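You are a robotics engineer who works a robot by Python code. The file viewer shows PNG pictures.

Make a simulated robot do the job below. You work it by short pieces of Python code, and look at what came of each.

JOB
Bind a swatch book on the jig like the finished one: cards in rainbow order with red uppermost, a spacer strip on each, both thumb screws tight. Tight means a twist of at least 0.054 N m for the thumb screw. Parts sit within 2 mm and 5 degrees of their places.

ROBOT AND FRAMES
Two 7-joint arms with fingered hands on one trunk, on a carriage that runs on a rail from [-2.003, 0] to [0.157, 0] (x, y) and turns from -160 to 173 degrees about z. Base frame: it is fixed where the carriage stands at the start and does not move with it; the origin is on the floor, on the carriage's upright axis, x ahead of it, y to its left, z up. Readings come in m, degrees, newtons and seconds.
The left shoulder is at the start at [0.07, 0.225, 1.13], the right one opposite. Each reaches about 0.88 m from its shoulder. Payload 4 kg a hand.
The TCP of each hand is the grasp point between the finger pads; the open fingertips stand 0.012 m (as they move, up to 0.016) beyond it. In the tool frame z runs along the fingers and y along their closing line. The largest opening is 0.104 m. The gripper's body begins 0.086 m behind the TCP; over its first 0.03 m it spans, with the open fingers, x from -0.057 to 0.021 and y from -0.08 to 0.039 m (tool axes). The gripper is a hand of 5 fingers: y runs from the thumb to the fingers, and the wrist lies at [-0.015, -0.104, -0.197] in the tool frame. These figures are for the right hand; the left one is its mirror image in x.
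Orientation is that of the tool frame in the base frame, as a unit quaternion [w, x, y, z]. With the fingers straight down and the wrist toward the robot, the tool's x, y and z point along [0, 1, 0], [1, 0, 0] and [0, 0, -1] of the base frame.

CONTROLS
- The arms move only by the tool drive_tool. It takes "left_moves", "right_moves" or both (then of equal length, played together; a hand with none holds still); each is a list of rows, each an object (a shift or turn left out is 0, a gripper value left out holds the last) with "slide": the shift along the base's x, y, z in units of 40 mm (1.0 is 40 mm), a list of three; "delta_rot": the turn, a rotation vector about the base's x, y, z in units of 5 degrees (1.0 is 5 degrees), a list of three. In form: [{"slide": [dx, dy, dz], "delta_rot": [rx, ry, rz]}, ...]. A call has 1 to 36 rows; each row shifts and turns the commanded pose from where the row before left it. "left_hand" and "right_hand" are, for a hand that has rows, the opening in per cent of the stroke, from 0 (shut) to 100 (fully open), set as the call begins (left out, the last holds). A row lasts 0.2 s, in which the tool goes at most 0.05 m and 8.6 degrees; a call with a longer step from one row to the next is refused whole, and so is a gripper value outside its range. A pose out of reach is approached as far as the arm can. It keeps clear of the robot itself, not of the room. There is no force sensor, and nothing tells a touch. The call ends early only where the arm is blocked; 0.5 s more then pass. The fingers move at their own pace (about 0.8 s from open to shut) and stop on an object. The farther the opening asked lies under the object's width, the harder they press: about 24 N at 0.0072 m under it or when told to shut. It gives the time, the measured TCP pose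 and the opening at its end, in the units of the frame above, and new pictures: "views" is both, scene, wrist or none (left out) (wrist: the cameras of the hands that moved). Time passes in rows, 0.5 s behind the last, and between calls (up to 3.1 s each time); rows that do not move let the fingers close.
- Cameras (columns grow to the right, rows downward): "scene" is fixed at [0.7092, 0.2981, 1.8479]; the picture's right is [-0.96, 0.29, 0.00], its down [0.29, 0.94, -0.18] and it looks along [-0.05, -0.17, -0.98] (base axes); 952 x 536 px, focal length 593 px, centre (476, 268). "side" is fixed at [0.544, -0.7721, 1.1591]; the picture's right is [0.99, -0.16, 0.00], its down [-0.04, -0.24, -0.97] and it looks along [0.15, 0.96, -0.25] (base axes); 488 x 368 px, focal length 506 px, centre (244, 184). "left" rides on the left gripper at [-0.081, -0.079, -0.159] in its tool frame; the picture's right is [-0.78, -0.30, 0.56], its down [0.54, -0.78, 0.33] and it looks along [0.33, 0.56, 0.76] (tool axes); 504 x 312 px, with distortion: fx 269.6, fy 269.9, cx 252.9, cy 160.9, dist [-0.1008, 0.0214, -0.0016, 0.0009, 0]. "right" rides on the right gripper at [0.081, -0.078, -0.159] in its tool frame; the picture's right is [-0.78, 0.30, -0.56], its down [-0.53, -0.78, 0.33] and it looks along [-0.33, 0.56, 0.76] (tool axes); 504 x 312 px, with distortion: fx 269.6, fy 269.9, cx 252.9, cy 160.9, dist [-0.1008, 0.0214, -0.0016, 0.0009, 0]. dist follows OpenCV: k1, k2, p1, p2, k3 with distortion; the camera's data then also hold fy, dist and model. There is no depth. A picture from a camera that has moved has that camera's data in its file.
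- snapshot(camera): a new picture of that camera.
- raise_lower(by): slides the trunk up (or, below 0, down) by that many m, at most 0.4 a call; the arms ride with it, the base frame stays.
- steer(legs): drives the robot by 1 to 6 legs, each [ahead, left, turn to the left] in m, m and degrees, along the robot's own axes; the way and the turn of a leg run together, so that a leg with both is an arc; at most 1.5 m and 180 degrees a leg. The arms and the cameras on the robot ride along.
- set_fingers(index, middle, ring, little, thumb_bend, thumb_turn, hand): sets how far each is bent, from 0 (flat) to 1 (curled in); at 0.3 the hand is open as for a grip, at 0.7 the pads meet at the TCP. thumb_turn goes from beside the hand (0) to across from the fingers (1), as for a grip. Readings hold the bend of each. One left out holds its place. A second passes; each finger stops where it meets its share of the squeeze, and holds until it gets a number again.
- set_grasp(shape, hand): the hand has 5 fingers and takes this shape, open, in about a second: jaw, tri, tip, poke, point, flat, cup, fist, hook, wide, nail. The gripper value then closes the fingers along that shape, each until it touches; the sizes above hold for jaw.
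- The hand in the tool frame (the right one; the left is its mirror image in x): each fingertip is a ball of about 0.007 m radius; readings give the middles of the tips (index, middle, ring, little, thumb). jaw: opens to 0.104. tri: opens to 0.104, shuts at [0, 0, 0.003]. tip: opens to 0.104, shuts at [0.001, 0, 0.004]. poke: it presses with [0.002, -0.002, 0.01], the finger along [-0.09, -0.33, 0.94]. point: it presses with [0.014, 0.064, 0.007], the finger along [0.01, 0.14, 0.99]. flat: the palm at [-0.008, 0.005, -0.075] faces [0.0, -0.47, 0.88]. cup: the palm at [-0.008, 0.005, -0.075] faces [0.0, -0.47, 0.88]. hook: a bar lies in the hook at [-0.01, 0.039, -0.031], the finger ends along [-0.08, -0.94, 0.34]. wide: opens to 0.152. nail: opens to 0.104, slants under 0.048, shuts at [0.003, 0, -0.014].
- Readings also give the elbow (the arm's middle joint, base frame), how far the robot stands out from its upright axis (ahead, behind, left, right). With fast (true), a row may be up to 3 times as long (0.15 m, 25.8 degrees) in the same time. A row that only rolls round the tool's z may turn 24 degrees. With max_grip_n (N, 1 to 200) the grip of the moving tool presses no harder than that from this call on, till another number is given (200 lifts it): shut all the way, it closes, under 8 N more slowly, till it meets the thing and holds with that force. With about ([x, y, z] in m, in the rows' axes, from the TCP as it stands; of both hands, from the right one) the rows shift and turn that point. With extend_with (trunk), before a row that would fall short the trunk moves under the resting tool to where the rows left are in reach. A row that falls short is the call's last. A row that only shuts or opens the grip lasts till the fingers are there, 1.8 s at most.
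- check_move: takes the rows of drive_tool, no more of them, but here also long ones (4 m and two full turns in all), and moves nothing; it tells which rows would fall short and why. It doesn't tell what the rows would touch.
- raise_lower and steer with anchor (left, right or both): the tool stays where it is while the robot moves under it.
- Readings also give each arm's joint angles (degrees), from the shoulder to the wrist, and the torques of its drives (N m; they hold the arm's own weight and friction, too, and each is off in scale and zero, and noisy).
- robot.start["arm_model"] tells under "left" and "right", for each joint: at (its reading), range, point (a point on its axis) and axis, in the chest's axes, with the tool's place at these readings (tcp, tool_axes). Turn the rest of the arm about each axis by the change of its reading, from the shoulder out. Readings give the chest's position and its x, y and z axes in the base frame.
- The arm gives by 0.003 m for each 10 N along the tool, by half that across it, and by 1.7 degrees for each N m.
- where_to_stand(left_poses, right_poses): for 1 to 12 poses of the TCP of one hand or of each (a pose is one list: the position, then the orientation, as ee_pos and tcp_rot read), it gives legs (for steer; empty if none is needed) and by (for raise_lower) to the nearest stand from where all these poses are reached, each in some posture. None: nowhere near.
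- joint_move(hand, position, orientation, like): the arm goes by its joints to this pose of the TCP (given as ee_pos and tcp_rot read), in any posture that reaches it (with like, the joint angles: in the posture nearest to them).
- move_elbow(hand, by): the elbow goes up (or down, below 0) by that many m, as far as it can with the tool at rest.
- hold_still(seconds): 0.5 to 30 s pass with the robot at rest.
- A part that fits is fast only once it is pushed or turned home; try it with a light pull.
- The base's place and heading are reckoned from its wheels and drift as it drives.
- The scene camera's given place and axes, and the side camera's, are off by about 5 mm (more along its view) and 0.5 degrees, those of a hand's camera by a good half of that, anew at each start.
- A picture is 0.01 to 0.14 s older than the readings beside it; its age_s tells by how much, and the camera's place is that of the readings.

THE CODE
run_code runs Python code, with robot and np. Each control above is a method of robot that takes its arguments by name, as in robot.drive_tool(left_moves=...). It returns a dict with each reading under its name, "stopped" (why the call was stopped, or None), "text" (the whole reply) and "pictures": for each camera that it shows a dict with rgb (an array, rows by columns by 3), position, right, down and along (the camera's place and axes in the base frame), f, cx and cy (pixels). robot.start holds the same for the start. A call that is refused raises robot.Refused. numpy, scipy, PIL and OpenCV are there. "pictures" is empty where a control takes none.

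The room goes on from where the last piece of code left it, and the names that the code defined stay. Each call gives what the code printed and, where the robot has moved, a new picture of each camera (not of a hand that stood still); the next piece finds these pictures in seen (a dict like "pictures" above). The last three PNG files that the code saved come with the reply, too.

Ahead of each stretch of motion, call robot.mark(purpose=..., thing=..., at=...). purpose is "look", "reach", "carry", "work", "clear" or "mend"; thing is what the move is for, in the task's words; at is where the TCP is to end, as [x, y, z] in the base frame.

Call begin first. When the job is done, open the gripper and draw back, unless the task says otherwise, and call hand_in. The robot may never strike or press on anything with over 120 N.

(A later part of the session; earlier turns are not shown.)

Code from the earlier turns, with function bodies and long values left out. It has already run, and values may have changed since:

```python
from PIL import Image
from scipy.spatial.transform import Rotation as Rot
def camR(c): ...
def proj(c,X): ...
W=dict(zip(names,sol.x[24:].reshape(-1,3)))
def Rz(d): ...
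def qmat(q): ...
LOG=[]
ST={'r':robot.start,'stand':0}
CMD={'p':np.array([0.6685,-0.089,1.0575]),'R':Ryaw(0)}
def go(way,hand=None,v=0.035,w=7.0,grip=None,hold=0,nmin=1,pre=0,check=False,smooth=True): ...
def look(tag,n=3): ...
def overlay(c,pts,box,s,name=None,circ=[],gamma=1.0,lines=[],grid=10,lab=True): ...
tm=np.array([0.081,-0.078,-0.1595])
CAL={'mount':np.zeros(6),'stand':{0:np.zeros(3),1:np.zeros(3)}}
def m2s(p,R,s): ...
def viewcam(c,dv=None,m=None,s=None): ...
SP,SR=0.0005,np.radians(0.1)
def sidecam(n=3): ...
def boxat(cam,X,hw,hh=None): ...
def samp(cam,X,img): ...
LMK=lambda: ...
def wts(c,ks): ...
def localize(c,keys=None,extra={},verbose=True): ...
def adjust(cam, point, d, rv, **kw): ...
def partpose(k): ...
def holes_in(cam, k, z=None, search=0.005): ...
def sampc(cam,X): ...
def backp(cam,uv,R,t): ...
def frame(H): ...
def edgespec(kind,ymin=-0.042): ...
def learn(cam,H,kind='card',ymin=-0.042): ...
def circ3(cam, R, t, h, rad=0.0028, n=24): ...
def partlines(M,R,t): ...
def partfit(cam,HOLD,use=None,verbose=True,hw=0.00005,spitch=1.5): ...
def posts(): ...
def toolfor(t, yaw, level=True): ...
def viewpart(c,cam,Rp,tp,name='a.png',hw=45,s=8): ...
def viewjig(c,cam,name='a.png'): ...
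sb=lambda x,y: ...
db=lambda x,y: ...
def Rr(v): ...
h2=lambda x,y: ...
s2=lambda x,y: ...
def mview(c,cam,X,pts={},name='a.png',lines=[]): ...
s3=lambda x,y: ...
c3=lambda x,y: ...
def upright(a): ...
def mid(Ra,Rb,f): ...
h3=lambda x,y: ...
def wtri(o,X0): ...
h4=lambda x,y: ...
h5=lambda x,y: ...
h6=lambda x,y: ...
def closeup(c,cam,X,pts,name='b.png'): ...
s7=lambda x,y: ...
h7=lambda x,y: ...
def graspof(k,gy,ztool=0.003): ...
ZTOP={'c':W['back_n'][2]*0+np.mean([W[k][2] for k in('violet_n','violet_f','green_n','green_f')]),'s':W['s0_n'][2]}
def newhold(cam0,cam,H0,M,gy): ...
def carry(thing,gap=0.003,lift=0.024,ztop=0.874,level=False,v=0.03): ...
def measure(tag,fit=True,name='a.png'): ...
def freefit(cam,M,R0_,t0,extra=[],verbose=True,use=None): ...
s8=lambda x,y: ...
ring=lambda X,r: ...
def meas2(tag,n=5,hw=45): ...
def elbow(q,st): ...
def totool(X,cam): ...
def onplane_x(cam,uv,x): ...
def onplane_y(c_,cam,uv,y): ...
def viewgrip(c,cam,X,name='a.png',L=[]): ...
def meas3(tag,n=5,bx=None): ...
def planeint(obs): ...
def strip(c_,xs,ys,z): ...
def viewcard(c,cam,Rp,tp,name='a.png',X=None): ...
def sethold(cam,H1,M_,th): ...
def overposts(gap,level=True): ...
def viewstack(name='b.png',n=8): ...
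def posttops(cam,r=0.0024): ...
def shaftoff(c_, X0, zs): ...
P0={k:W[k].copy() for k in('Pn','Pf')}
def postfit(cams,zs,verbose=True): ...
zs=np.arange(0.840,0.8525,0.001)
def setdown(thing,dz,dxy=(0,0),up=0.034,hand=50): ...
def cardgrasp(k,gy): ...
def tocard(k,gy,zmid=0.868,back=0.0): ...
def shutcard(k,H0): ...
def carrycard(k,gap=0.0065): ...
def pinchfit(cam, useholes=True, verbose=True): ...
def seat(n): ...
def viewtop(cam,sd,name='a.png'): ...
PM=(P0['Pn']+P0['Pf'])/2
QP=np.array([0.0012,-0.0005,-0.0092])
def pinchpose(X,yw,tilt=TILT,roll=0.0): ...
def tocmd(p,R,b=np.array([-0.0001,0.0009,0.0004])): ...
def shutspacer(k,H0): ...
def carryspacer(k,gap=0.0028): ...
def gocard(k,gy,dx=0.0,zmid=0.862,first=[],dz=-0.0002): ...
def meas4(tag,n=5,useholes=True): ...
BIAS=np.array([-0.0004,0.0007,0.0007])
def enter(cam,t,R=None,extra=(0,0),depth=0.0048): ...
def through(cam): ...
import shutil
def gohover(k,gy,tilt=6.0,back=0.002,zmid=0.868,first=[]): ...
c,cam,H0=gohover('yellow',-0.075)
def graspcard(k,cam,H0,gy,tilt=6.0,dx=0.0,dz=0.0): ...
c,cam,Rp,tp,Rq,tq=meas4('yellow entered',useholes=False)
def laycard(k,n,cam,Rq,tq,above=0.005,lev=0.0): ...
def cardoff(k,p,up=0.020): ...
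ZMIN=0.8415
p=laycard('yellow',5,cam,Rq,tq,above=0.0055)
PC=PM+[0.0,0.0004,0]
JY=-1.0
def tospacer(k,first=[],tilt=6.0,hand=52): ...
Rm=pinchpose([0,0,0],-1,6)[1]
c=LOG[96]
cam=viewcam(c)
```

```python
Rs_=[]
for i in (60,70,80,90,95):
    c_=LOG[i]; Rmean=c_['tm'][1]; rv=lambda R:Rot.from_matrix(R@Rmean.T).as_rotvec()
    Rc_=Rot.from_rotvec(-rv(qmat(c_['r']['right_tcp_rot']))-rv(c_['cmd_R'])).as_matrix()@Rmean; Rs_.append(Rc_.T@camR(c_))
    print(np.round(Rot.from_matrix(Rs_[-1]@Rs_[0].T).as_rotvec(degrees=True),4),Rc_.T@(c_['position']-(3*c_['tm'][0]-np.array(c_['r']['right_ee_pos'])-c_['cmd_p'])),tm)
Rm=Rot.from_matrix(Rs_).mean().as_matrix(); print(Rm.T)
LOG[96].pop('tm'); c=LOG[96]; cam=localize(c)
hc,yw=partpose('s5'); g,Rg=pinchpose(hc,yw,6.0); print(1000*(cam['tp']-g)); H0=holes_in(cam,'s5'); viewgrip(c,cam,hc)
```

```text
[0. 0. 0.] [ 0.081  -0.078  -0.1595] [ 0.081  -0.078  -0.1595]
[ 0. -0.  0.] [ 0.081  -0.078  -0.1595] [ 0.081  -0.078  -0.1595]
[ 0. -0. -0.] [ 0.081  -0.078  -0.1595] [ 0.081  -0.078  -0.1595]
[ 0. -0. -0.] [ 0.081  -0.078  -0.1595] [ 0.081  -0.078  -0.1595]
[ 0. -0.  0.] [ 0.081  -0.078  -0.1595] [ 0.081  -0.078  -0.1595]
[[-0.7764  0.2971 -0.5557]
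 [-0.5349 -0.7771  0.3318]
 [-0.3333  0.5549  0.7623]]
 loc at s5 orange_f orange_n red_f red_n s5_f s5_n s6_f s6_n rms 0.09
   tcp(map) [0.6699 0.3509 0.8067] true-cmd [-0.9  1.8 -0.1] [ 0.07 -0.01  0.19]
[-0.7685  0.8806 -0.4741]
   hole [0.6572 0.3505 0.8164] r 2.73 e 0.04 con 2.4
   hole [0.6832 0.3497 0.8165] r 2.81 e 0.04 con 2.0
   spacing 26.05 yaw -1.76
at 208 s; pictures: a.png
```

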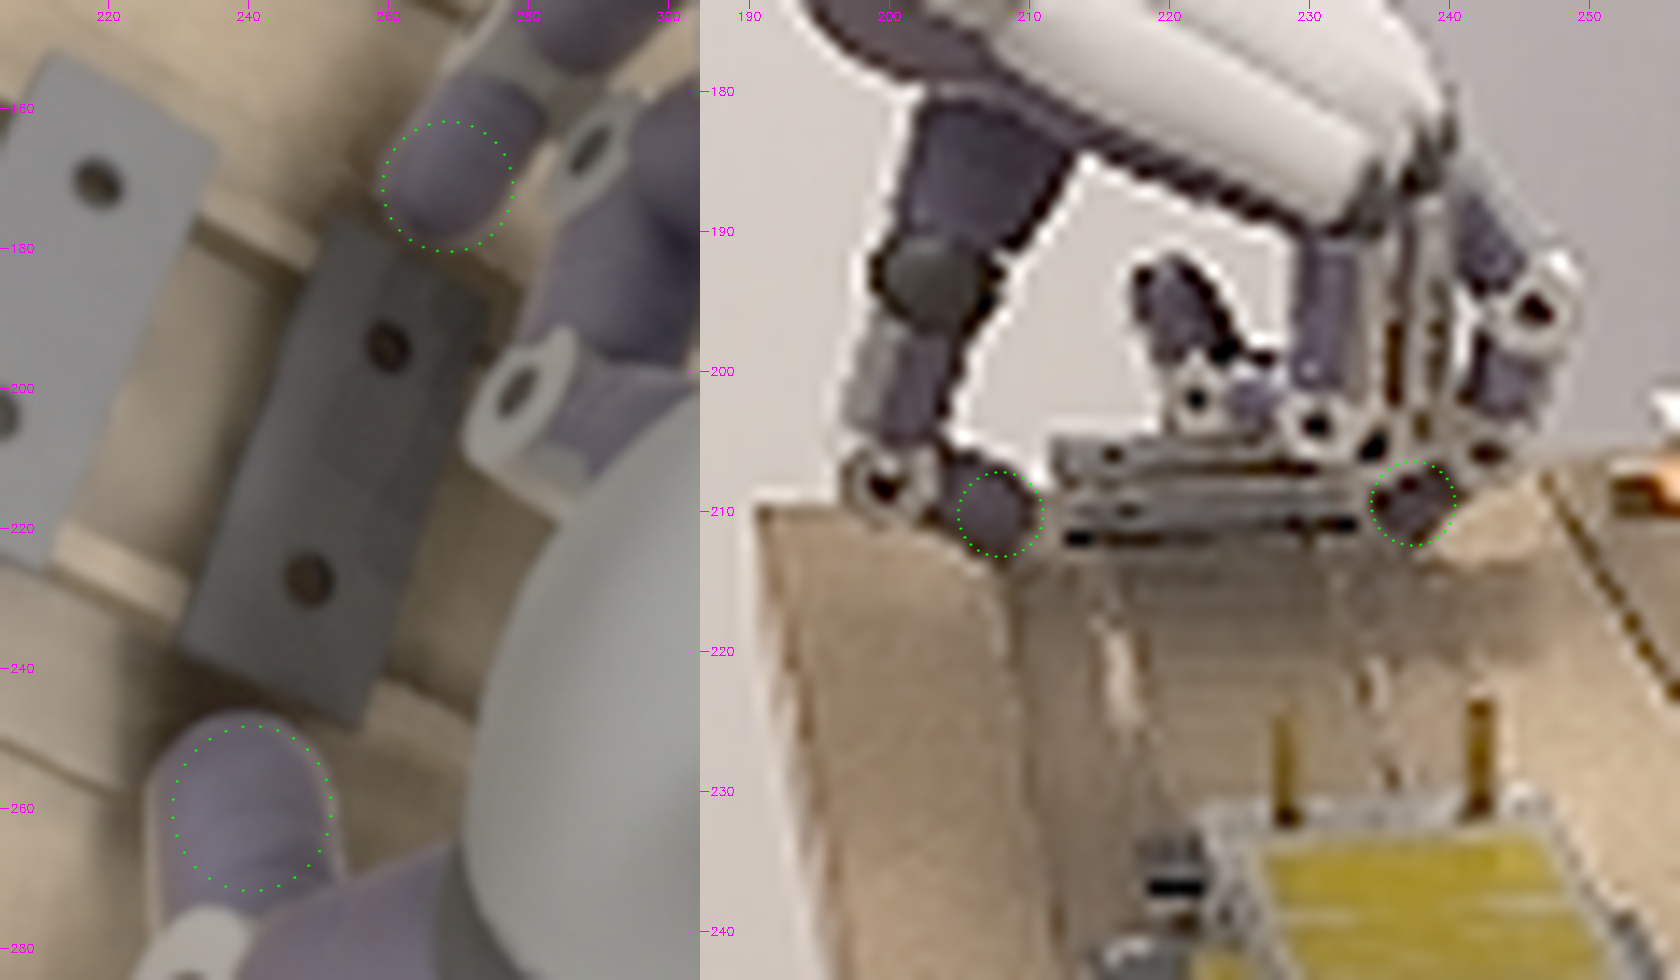

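```python
c,cam=shutspacer('s5',H0)
c,cam,Rp,tp=carryspacer('s5')
```

```text
t 208.8 stop None p [0.6692 0.3521 0.8086] yaw -1.30 tilt -0.09 6.16 w 0.0416 q [63.4, 17.2, -90.6, 78.7, 29.4, -85.4, 115.4] chest [0.1563, -0.0003, 1.2283]
   tips [[0.001, 0.0283, -0.0133], [-0.0088, -0.0026, -0.0498], [-0.0252, -0.0071, -0.0578], [-0.0355, -0.0084, -0.0637], [0.0012, -0.0293, -0.0148]] [0.63, 0.94, 0.97, 0.97, 0.41, 1.0]
look 97 s5 gripped
 loc s5 gripped orange_f orange_n red_f red_n s6_f s6_n rms 0.07
   tcp(map) [0.6701 0.3506 0.8072] true-cmd [-0.7  1.5  0.5] [ 0.11 -0.04  0.21]
   hole [0.6572 0.3503 0.8164] r 2.78 e 0.06 con 2.1
   hole [0.6832 0.3497 0.8165] r 2.79 e 0.05 con 1.7
   spacing 26.04 yaw -1.37
   hold [ 0.0003  0.0001 -0.0092]
t 211.7 stop None p [0.6666 0.1271 0.8506] yaw -0.87 tilt -1.01 6.25 w 0.0415 q [60.9, 54.4, -93.5, 123.8, 23.8, -90.9, 121.7] chest [0.1564, -0.0005, 1.2271]
   rows 12 meas-cmd mm [-1.9477 -0.1926 -0.5082]
[[0.0019, 0.0279, -0.013], [-0.0093, -0.0024, -0.057], [-0.0258, -0.0064, -0.0634], [-0.0369, -0.0058, -0.0692], [0.0019, -0.0292, -0.015]]
look 98 s5 over posts
 loc s5 over posts j_lf j_ln red_f red_n s0_f s0_n rms 0.06
   tcp(map) [0.6668 0.1276 0.8507] true-cmd [-1.7  0.4 -0.4] [ 0.12  0.24 -0.08]
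   as held [-1.26 -0.33  3.67] [ 0.12  0.24 -1.08]
   holes seen-held [[0.55, 0.48], [0.35, 0.39]] ['2.52/0.36/3.6', '2.84/0.26/2.4']
   edge left [0.6 0.8 1.3 1.3 1.4 0.7 1.3 1.2 1.2 1.2 0.3 1. ]
   edge right [ 0.2  0.  -0.2  0.   0.1  0.   0.3  0.4  0.4]
at 212 s; pictures: scene, right, side, a.png
```

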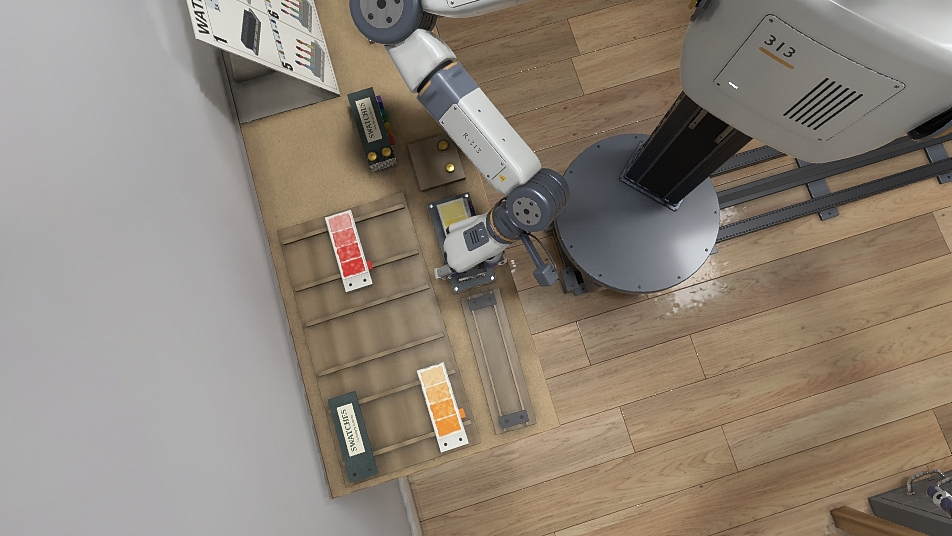

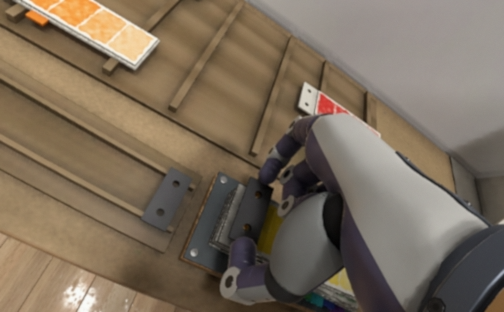

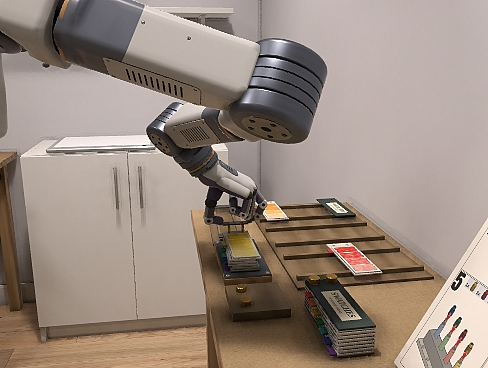

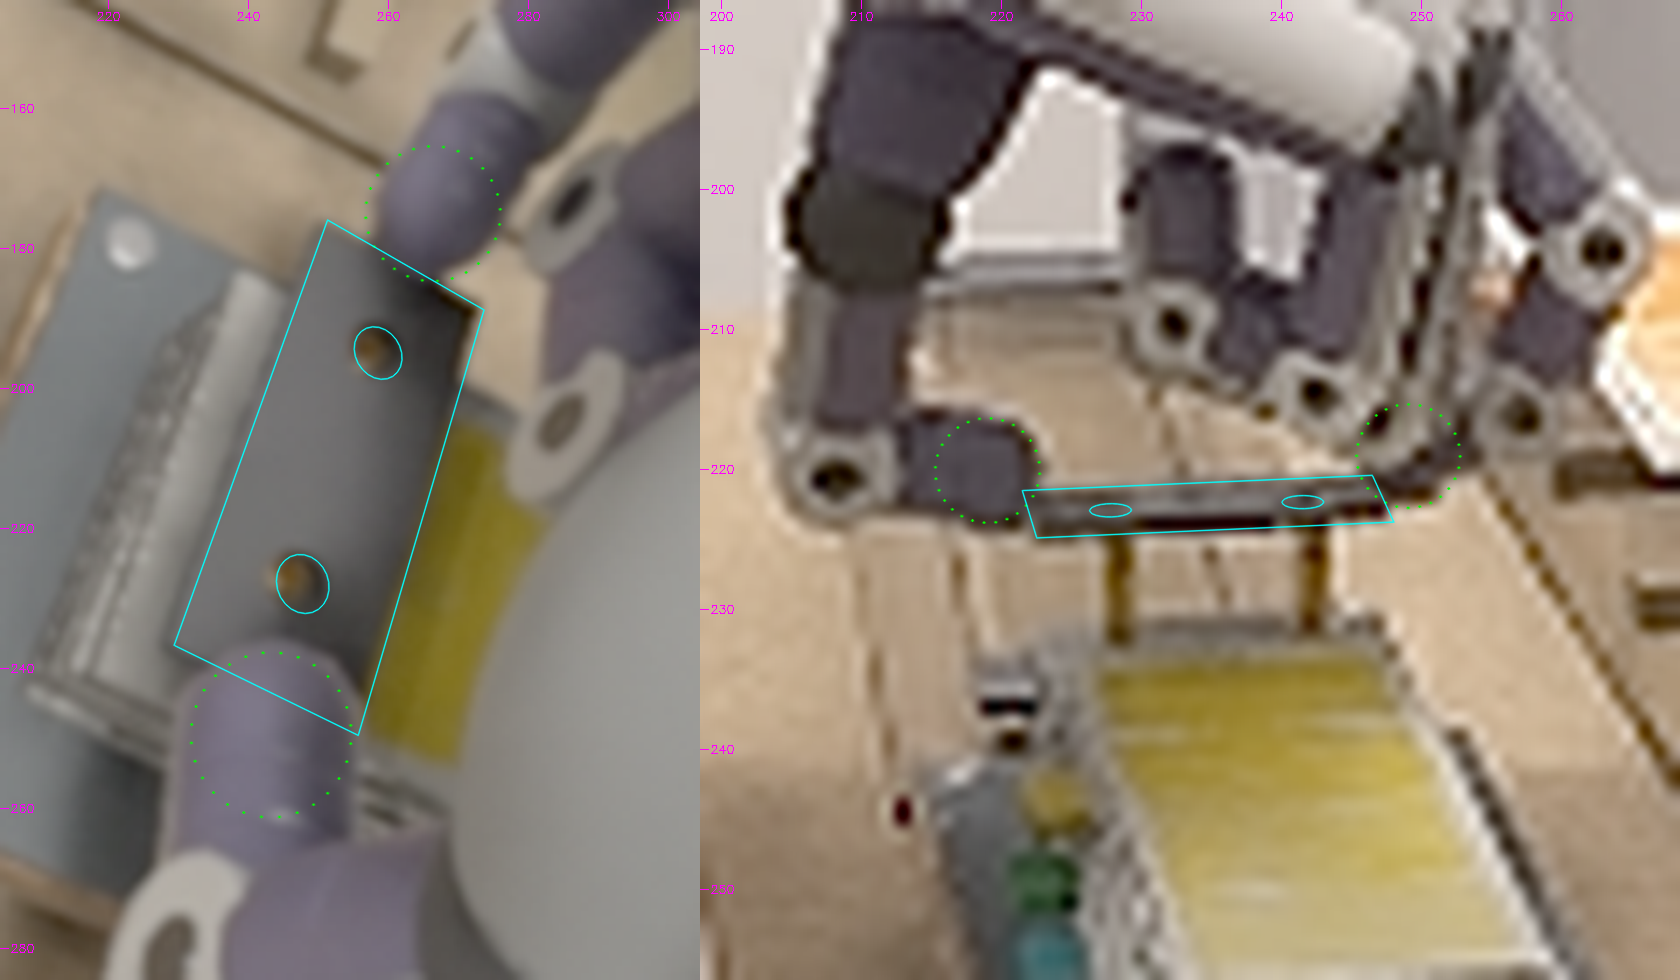

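```python
def setdown(thing,dz,dxy=(0,0),up=0.03,hand=46):
    p=CMD['p']+[dxy[0],dxy[1],-dz]
    if dz>0.002: go((p,CMD['R']),nmin=max(2,int(np.ceil(dz/0.0055))))
    else: p=CMD['p'].copy()
    robot.mark(purpose='clear',thing=thing,at=[float(x) for x in p+[0,0,up]])
    go((p+[0,0,up],CMD['R']),hand=hand,pre=1,v=0.01)
    c=look(thing+' placed',n=5); cam=localize(c); sd=sidecam(6); pts={k:P0[k] for k in P0}; z_=zs2[zs2>ZMIN]
    res=postfit([(cam,0.0002,z_),(sd,0.0004,z_)],zs)
    a=overlay(cam,pts,boxat(cam,PC+[0,-0.012,-0.015],55),7,None,gamma=0.7,grid=20,lines=[ring(P0[k],0.0024) for k in P0],lab=False); b=overlay(sd,pts,(210,210,280,280),11,None,gamma=0.8,lab=False)
    Image.fromarray(np.hstack([a,b])).save('a.png'); Image.fromarray(posttops(cam)).save('b.png'); return c,cam,res
zs2=np.arange(0.840,0.8532,0.0005); ZMIN=0.8445
enter(cam,tp,extra=(-0.00025,-0.00035))
c,cam,Rp,tp=meas3('s5 entered'); shutil.copy('a.png','c.png'); b_=through(cam); print(b_,ST['r']['right_width'])
if min(b_)>0.17 and ST['r']['right_width']>0.04:
    err=cam['tp']-CMD['p']
    c,cam,res=setdown('spacer strip',tp[2]-(seat(5)+0.002+0.0055),-(tp-PC)[:2]+0.7*(err-BIAS)[:2]-[0.00025,0.00035],up=0.026)
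```

```text
shift mm [ 0.23 -0.27] yaw 0
t 213.0 stop None p [0.6679 0.1275 0.8429] yaw -1.03 tilt -1.00 6.25 w 0.0415 q [61.0, 54.0, -95.1, 122.8, 23.1, -89.9, 122.6] chest [0.1559, 0.0005, 1.2287]
   rows 4 meas-cmd mm [-0.8811  0.4769  1.0509]
look 99 s5 entered
 loc s5 entered j_lf j_ln red_f red_n s0_f s0_n rms 0.08
   tcp(map) [0.6676 0.1278 0.8425] true-cmd [-1.2  0.9  0.7] [ 0.11  0.22 -0.14]
   as held [-0.53 -0.11 -4.48] [ 0.11  0.22 -1.14]
   holes seen-held [[0.49, 0.42], [0.22, 0.7]] ['3.03/0.37/2.6', '2.59/0.42/2.2']
   edge left [0.2 0.2 1.  1.  1.3 1.3 1.2 1.1 1.1 1.2 1.3 0.6]
   edge right [-0.6 -1.  -0.9 -0.8 -0.3 -0.2  0.3  0.2  0.6]
[0.4149688184261322, 0.3758854568004608] 0.0415
t 213.7 stop None p [0.6683 0.1273 0.8352] yaw -1.02 tilt -0.92 6.33 w 0.0415 q [60.2, 53.7, -95.3, 121.9, 22.3, -89.2, 122.9] chest [0.1559, 0.0005, 1.2287]
   rows 2 meas-cmd mm [-0.1944  0.4594  0.9948]
t 215.6 stop None p [0.6673 0.128  0.8613] yaw -0.88 tilt -1.17 6.25 w 0.0484 q [62.0, 54.8, -93.3, 124.7, 25.0, -91.6, 121.3] chest [0.1559, 0.0005, 1.2287]
   rows 4 meas-cmd mm [-1.1944  1.1594  1.0948]
look 100 spacer strip placed
 loc spacer strip placed j_lf j_ln red_f red_n s0_f s0_n rms 0.08
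   tcp(map) [0.6676 0.1278 0.8605] true-cmd [-0.9  1.   0.3] [ 0.12  0.24 -0.09]
    Pn [-0.34  0.46]  -0.12~0.03 along [-0.7  -0.71]; -0.57~0.14 along [ 0.99 -0.12];
    Pf [-0.11  0.37]  -0.26~0.08 along [-0.58 -0.81]; -0.25~0.11 along [ 0.99 -0.15];
at 216 s; pictures: scene, right, side, c.png, a.png, b.png
```

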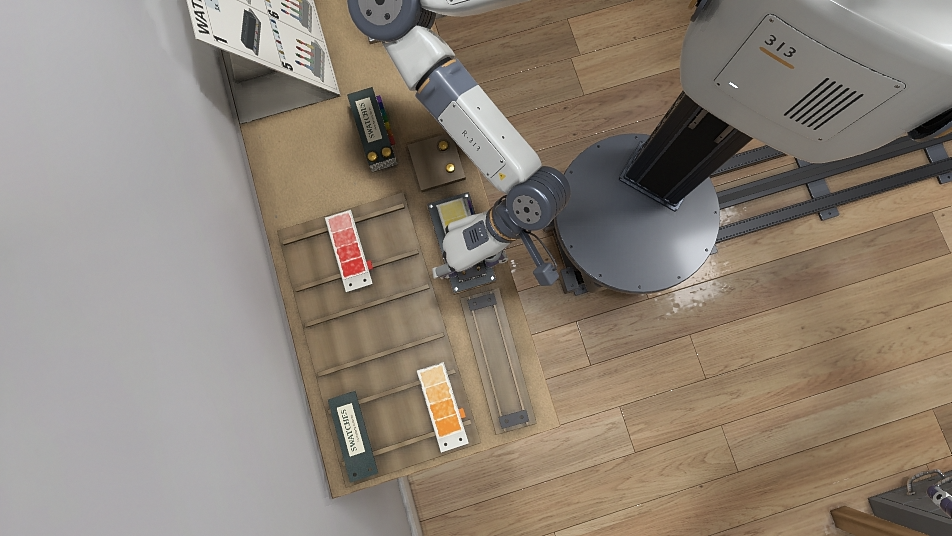

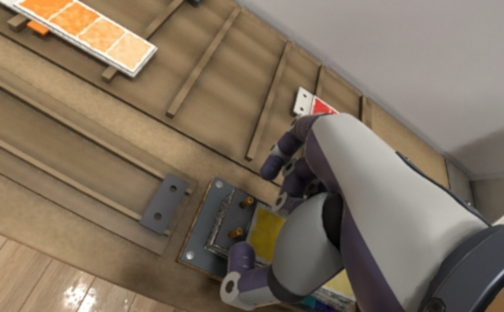

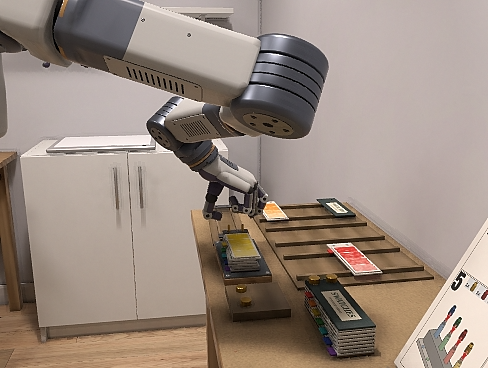

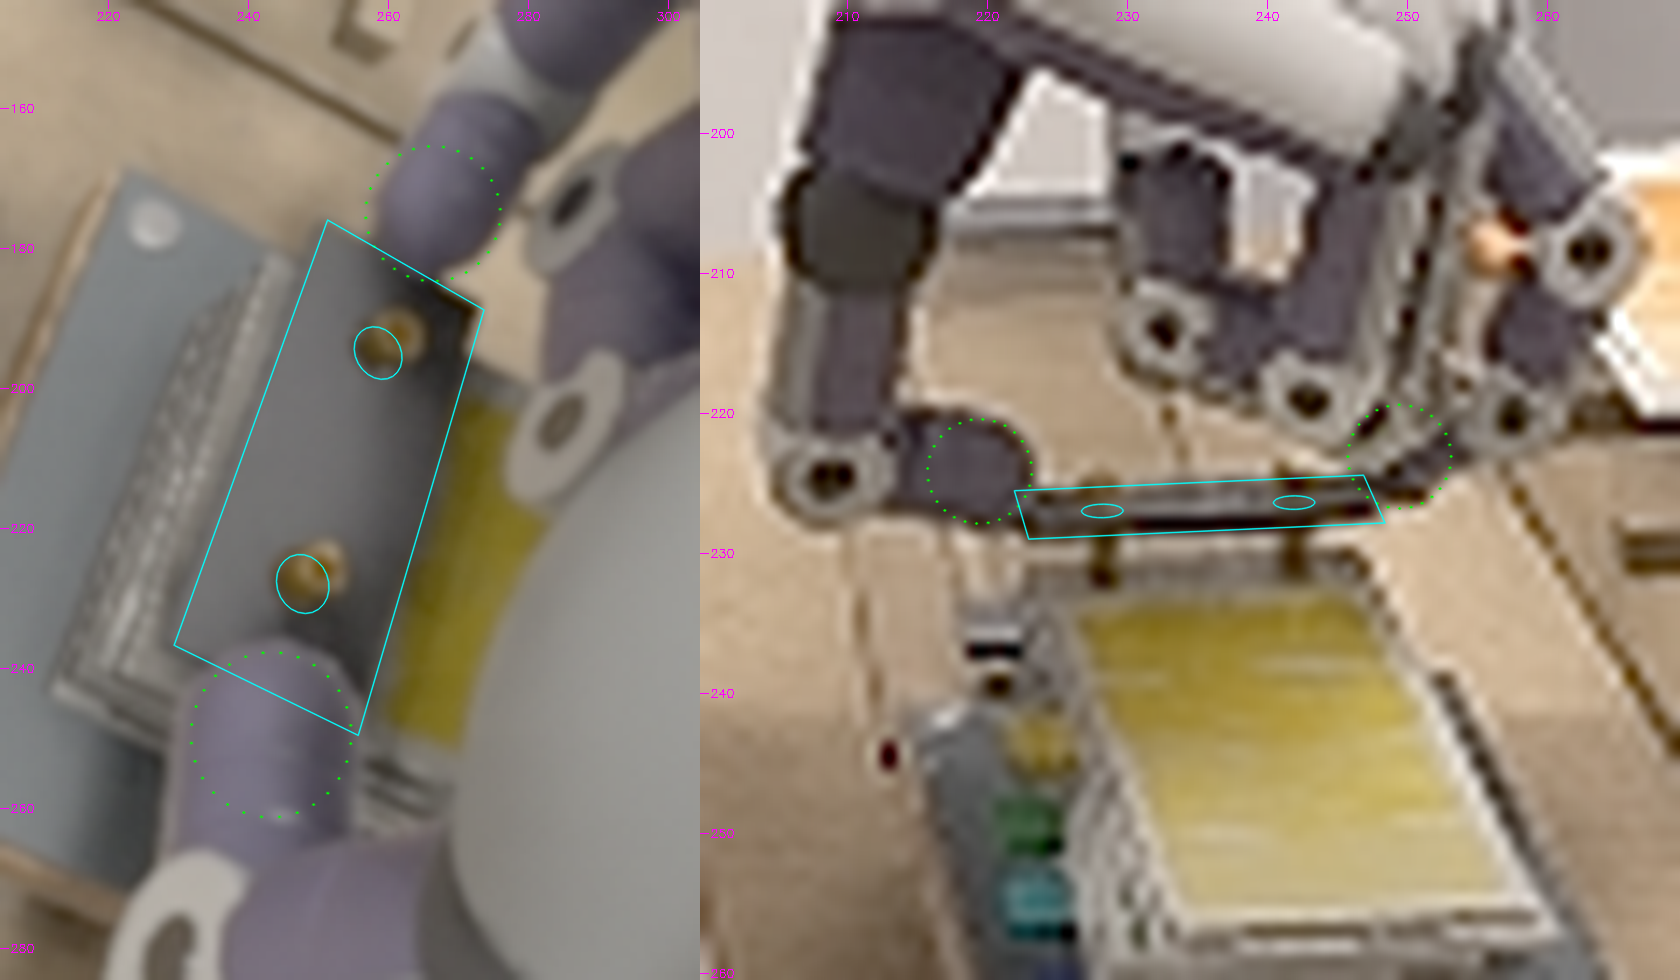

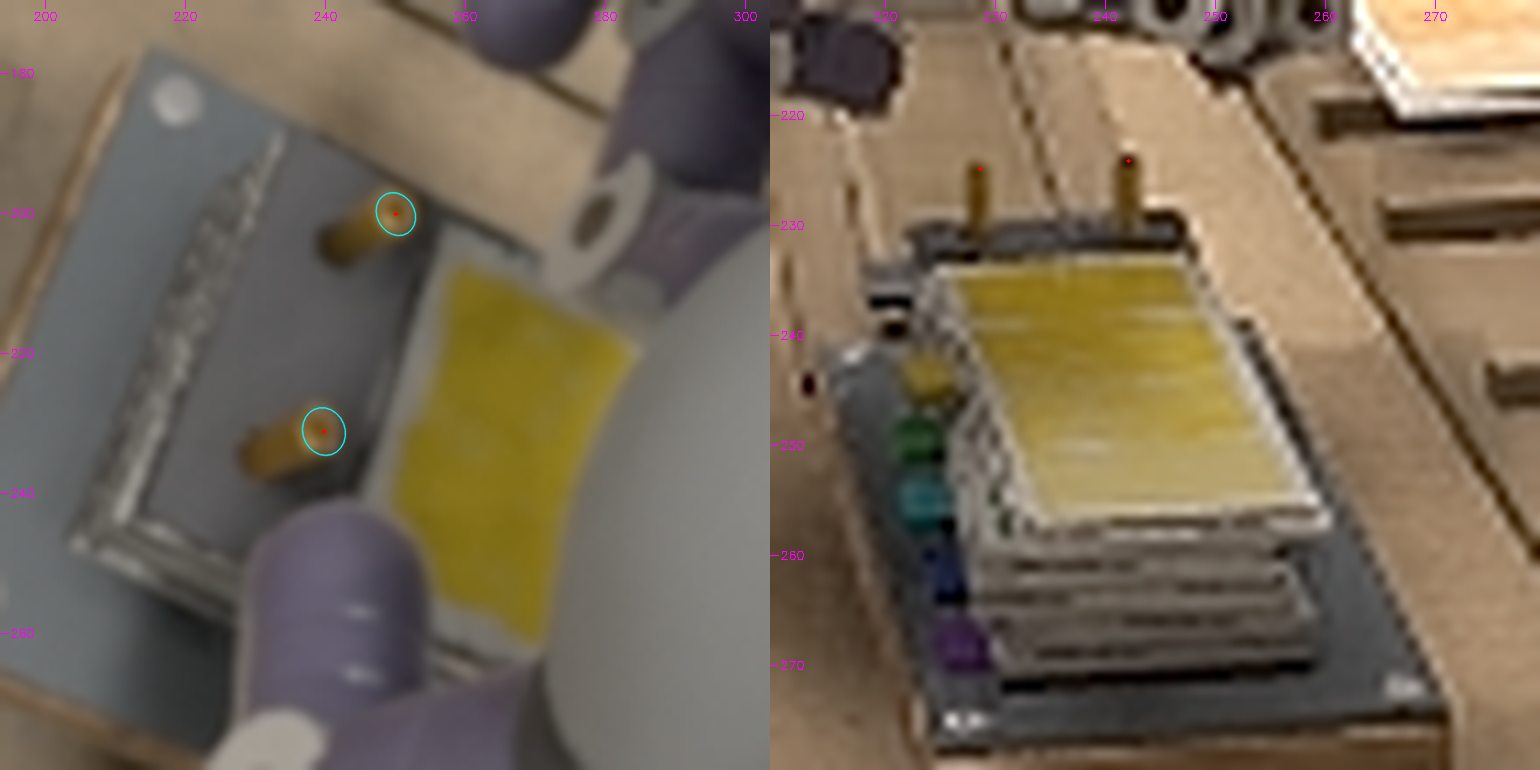

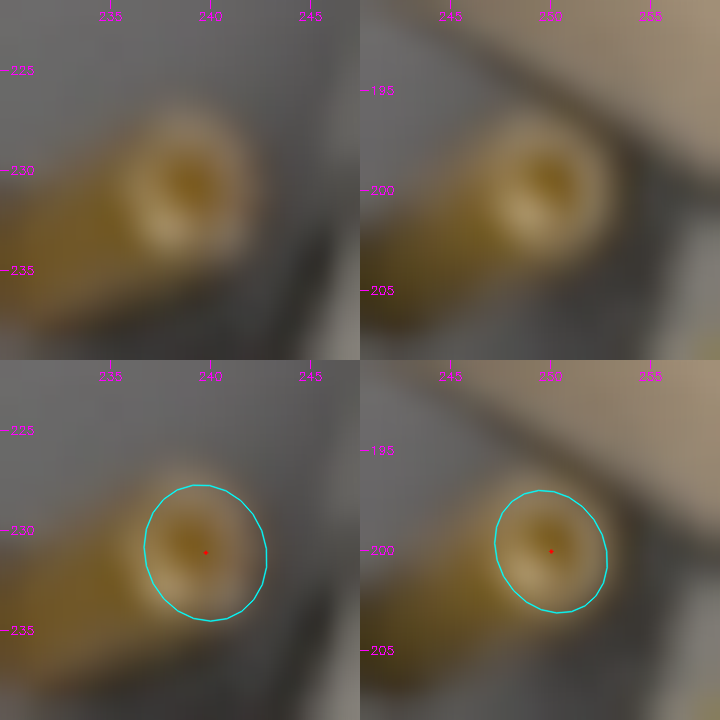

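```python
def baseheight(cam,zlo,zhi):
    # walk down each shaft's near outline until the brass ends
    out=[]
    for k in P0:
        d=cam['position'][:2]-P0[k][:2]; d/=np.linalg.norm(d); Z=np.arange(zlo,zhi,0.0002); P=np.c_[np.tile(P0[k][:2]+(PC-PM)[:2]*0.5+0.0024*d,(len(Z),1)),Z]
        v=np.stack([samp(cam,P,cam['rgb'][:,:,j].astype(np.float32)) for j in range(3)],-1).reshape(-1,3); y=(v[:,0]+v[:,1]-2*v[:,2])/(v.sum(1)+60)
        lo,hi=np.median(y[:8]),np.percentile(y,85); i=np.argmax(y>(lo+hi)/2); out.append(Z[i])
    return np.round(out,4)
for i,n in ((49,'violet'),(57,'sp1'),(68,'sp2'),(74,'cyan'),(79,'sp3'),(84,'green'),(89,'sp4'),(95,'yellow'),(100,'sp5')):
    print(n,baseheight(viewcam(LOG[i]),0.812,0.852))
sd=sidecam(10)
L=[np.array([[0.644,-0.0035,z],[0.692,-0.0035,z]]) for z in np.arange(0.8145,0.856,0.005)]
Image.fromarray(np.hstack([overlay(sd,{},(222,240,268,280),18,None,gamma=0.9,grid=5),overlay(sd,{},(222,240,268,280),18,None,gamma=0.9,grid=5,lines=L)])).save('a.png')
```

```text
violet [0.8224 0.8212]
sp1 [0.8244 0.826 ]
sp2 [0.8296 0.8308]
cyan [0.8304 0.8312]
sp3 [0.8328 0.8338]
green [0.835  0.8356]
sp4 [0.8384 0.839 ]
yellow [0.8398 0.841 ]
sp5 [0.8408 0.8428]
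at 216 s; pictures: a.png
```

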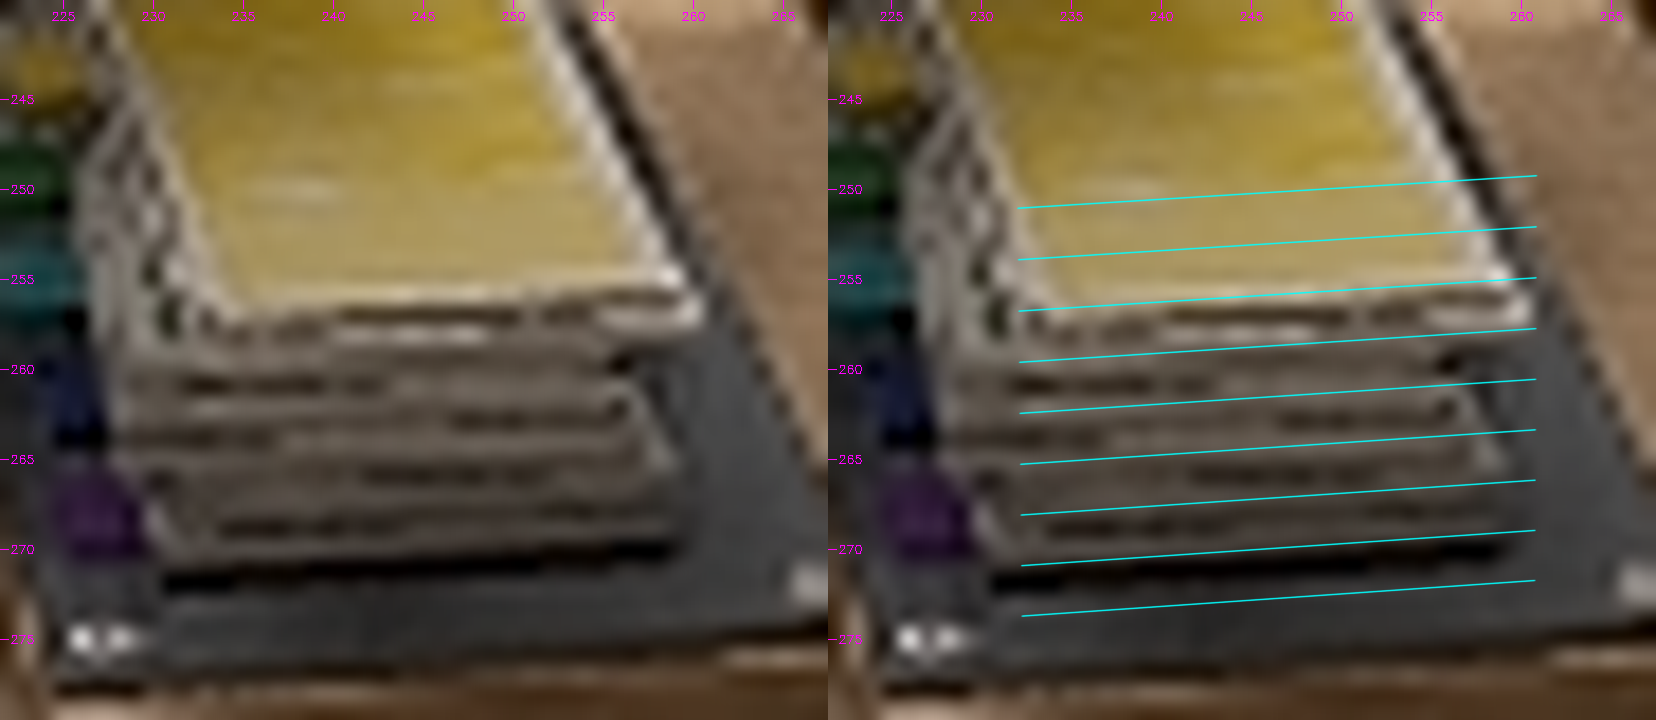

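```python
def seat(n): return 0.8217+0.00465*(n-1)
PC=PM+[-0.0002,0.0004,0]; JY=-0.2
def gocard(k,gy,dx=0.0,zmid=0.862,first=[],dz=0.0,tilt=6.5,hand=51):
    hb,yb=partpose(k); X=hb+Rz(yb)@[dx,gy,0]; X[2]=ZTOP['c']+dz; g,Rg=pinchpose(X,yb,tilt); pc,Rc=tocmd(g,Rg,np.array([-0.0003,0.0011,0.0001]))
    robot.mark(purpose='reach',thing=k+(' card' if k!='front' else ' cover'),at=[float(x) for x in pc])
    p=CMD['p']; u=(pc-p)*[1,1,0]; u/=np.linalg.norm(u)
    go(first+[((p+pc)/2*[1,1,0]+[0,0,zmid],Rc),(pc-0.008*u+[0,0,0.034],Rc),(pc+[0,0,0.016],Rc),(pc+[0,0,0.007],Rc),(pc,Rc)],v=0.04,hand=hand)
    c=look('at '+k,n=4); cam=localize(c); e=1000*(cam['tp']-g); H0=holes_in(cam,k); mv=H0-[W[k+'_n'],W[k+'_f']]; print('   off mm',np.round(e,2),'moved',np.round(1000*mv[:,:2],2).tolist())
    viewcard(c,cam,*frame(H0),name='b.png')
    if abs(e[0])>1.8 or abs(e[1])>2 or not -1.5<e[2]<1.0 or np.abs(mv).max()>0.001: raise RuntimeError('check the pose')
    return c,cam,H0
c,cam,H0=gocard('orange',-0.060)
c,cam=shutcard('orange',H0)
c,cam,Rp,tp,Rq,tq=carrycard('orange',gap=0.005)
```

```text
t 217.9 stop None p [0.7796 0.3293 0.8082] yaw 0.64 tilt -0.20 6.81 w 0.0528 q [65.5, 23.5, -89.1, 69.0, 32.3, -71.2, 103.3] chest [0.1573, 0.0001, 1.2287]
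   rows 10 meas-cmd mm [-0.9675  0.9387  0.0544]
look 101 at orange
 loc at orange front_f orange_f orange_n rms 0.10
   tcp(map) [0.7798 0.3286 0.8073] true-cmd [-0.7  0.3 -0.8] [ 0.16 -0.09  0.06]
   hole [0.7659 0.3893 0.8175] r 2.59 e 0.03 con 20.0
   hole [0.7919 0.3898 0.8175] r 2.54 e 0.05 con 19.5
   spacing 26.02 yaw 1.12
   off mm [-0.39 -0.77 -0.94] moved [[0.04, -0.0], [0.02, 0.14]]
t 219.2 stop None p [0.7799 0.3287 0.8085] yaw 0.64 tilt -0.20 6.81 w 0.0423 q [65.5, 23.6, -89.1, 69.1, 32.2, -71.2, 103.4] chest [0.157, -0.0001, 1.2287]
   tips [[0.0007, 0.0284, -0.0141], [-0.0088, -0.0034, -0.052], [-0.0249, -0.0066, -0.0595], [-0.0363, -0.0075, -0.0662], [0.0011, -0.0295, -0.0153]] [0.63, 0.96, 0.98, 0.99, 0.41, 1.0]
look 102 orange gripped
 loc orange gripped front_f rms 0.02
   tcp(map) [0.7797 0.329  0.8082] true-cmd [-0.9  0.7  0. ] [ 0.2  -0.12 -0.03]
   hole [0.7657 0.3897 0.8175] r 2.59 e 0.02 con 21.5
   hole [0.7917 0.3902 0.8175] r 2.57 e 0.04 con 19.3
   spacing 26.00 yaw 1.15
   hold [ 0.0616 -0.0001 -0.0021]
t 222.3 stop None p [0.6667 0.0667 0.8525] yaw -0.25 tilt -0.15 6.81 w 0.0419 q [57.6, 66.0, -94.3, 130.4, 20.1, -84.8, 121.0] chest [0.1567, -0.0003, 1.2304]
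   rows 14 meas-cmd mm [-1.114   0.98   -0.0072]
[[0.0007, 0.0284, -0.0141], [-0.0085, -0.003, -0.0575], [-0.0248, -0.0062, -0.0643], [-0.0372, -0.0057, -0.0689], [0.0011, -0.0295, -0.0153]]
look 103 orange over posts
 loc orange over posts j_lf j_ln red_f red_n s0_f s0_n rms 0.04
   tcp(map) [0.667  0.0665 0.8524] true-cmd [-0.8  0.9 -0.1] [ 0.06 -0.07  0.28]
   as held [-0.74  0.19  6.44] [ 0.06 -0.07  0.08]
   pinch fit [-0.76 -0.03  0.14] rot [-5.25  0.82 -0.08] slip mm [-0.27 -0.71 -0.71] ['2.69/0.05', '2.64/0.07'] {'far': '0.01~0.07', 'near': '-0.02~0.13', 'end': '-0.03~0.04'}
at 223 s; pictures: scene, right, side, b.png, a.png
```

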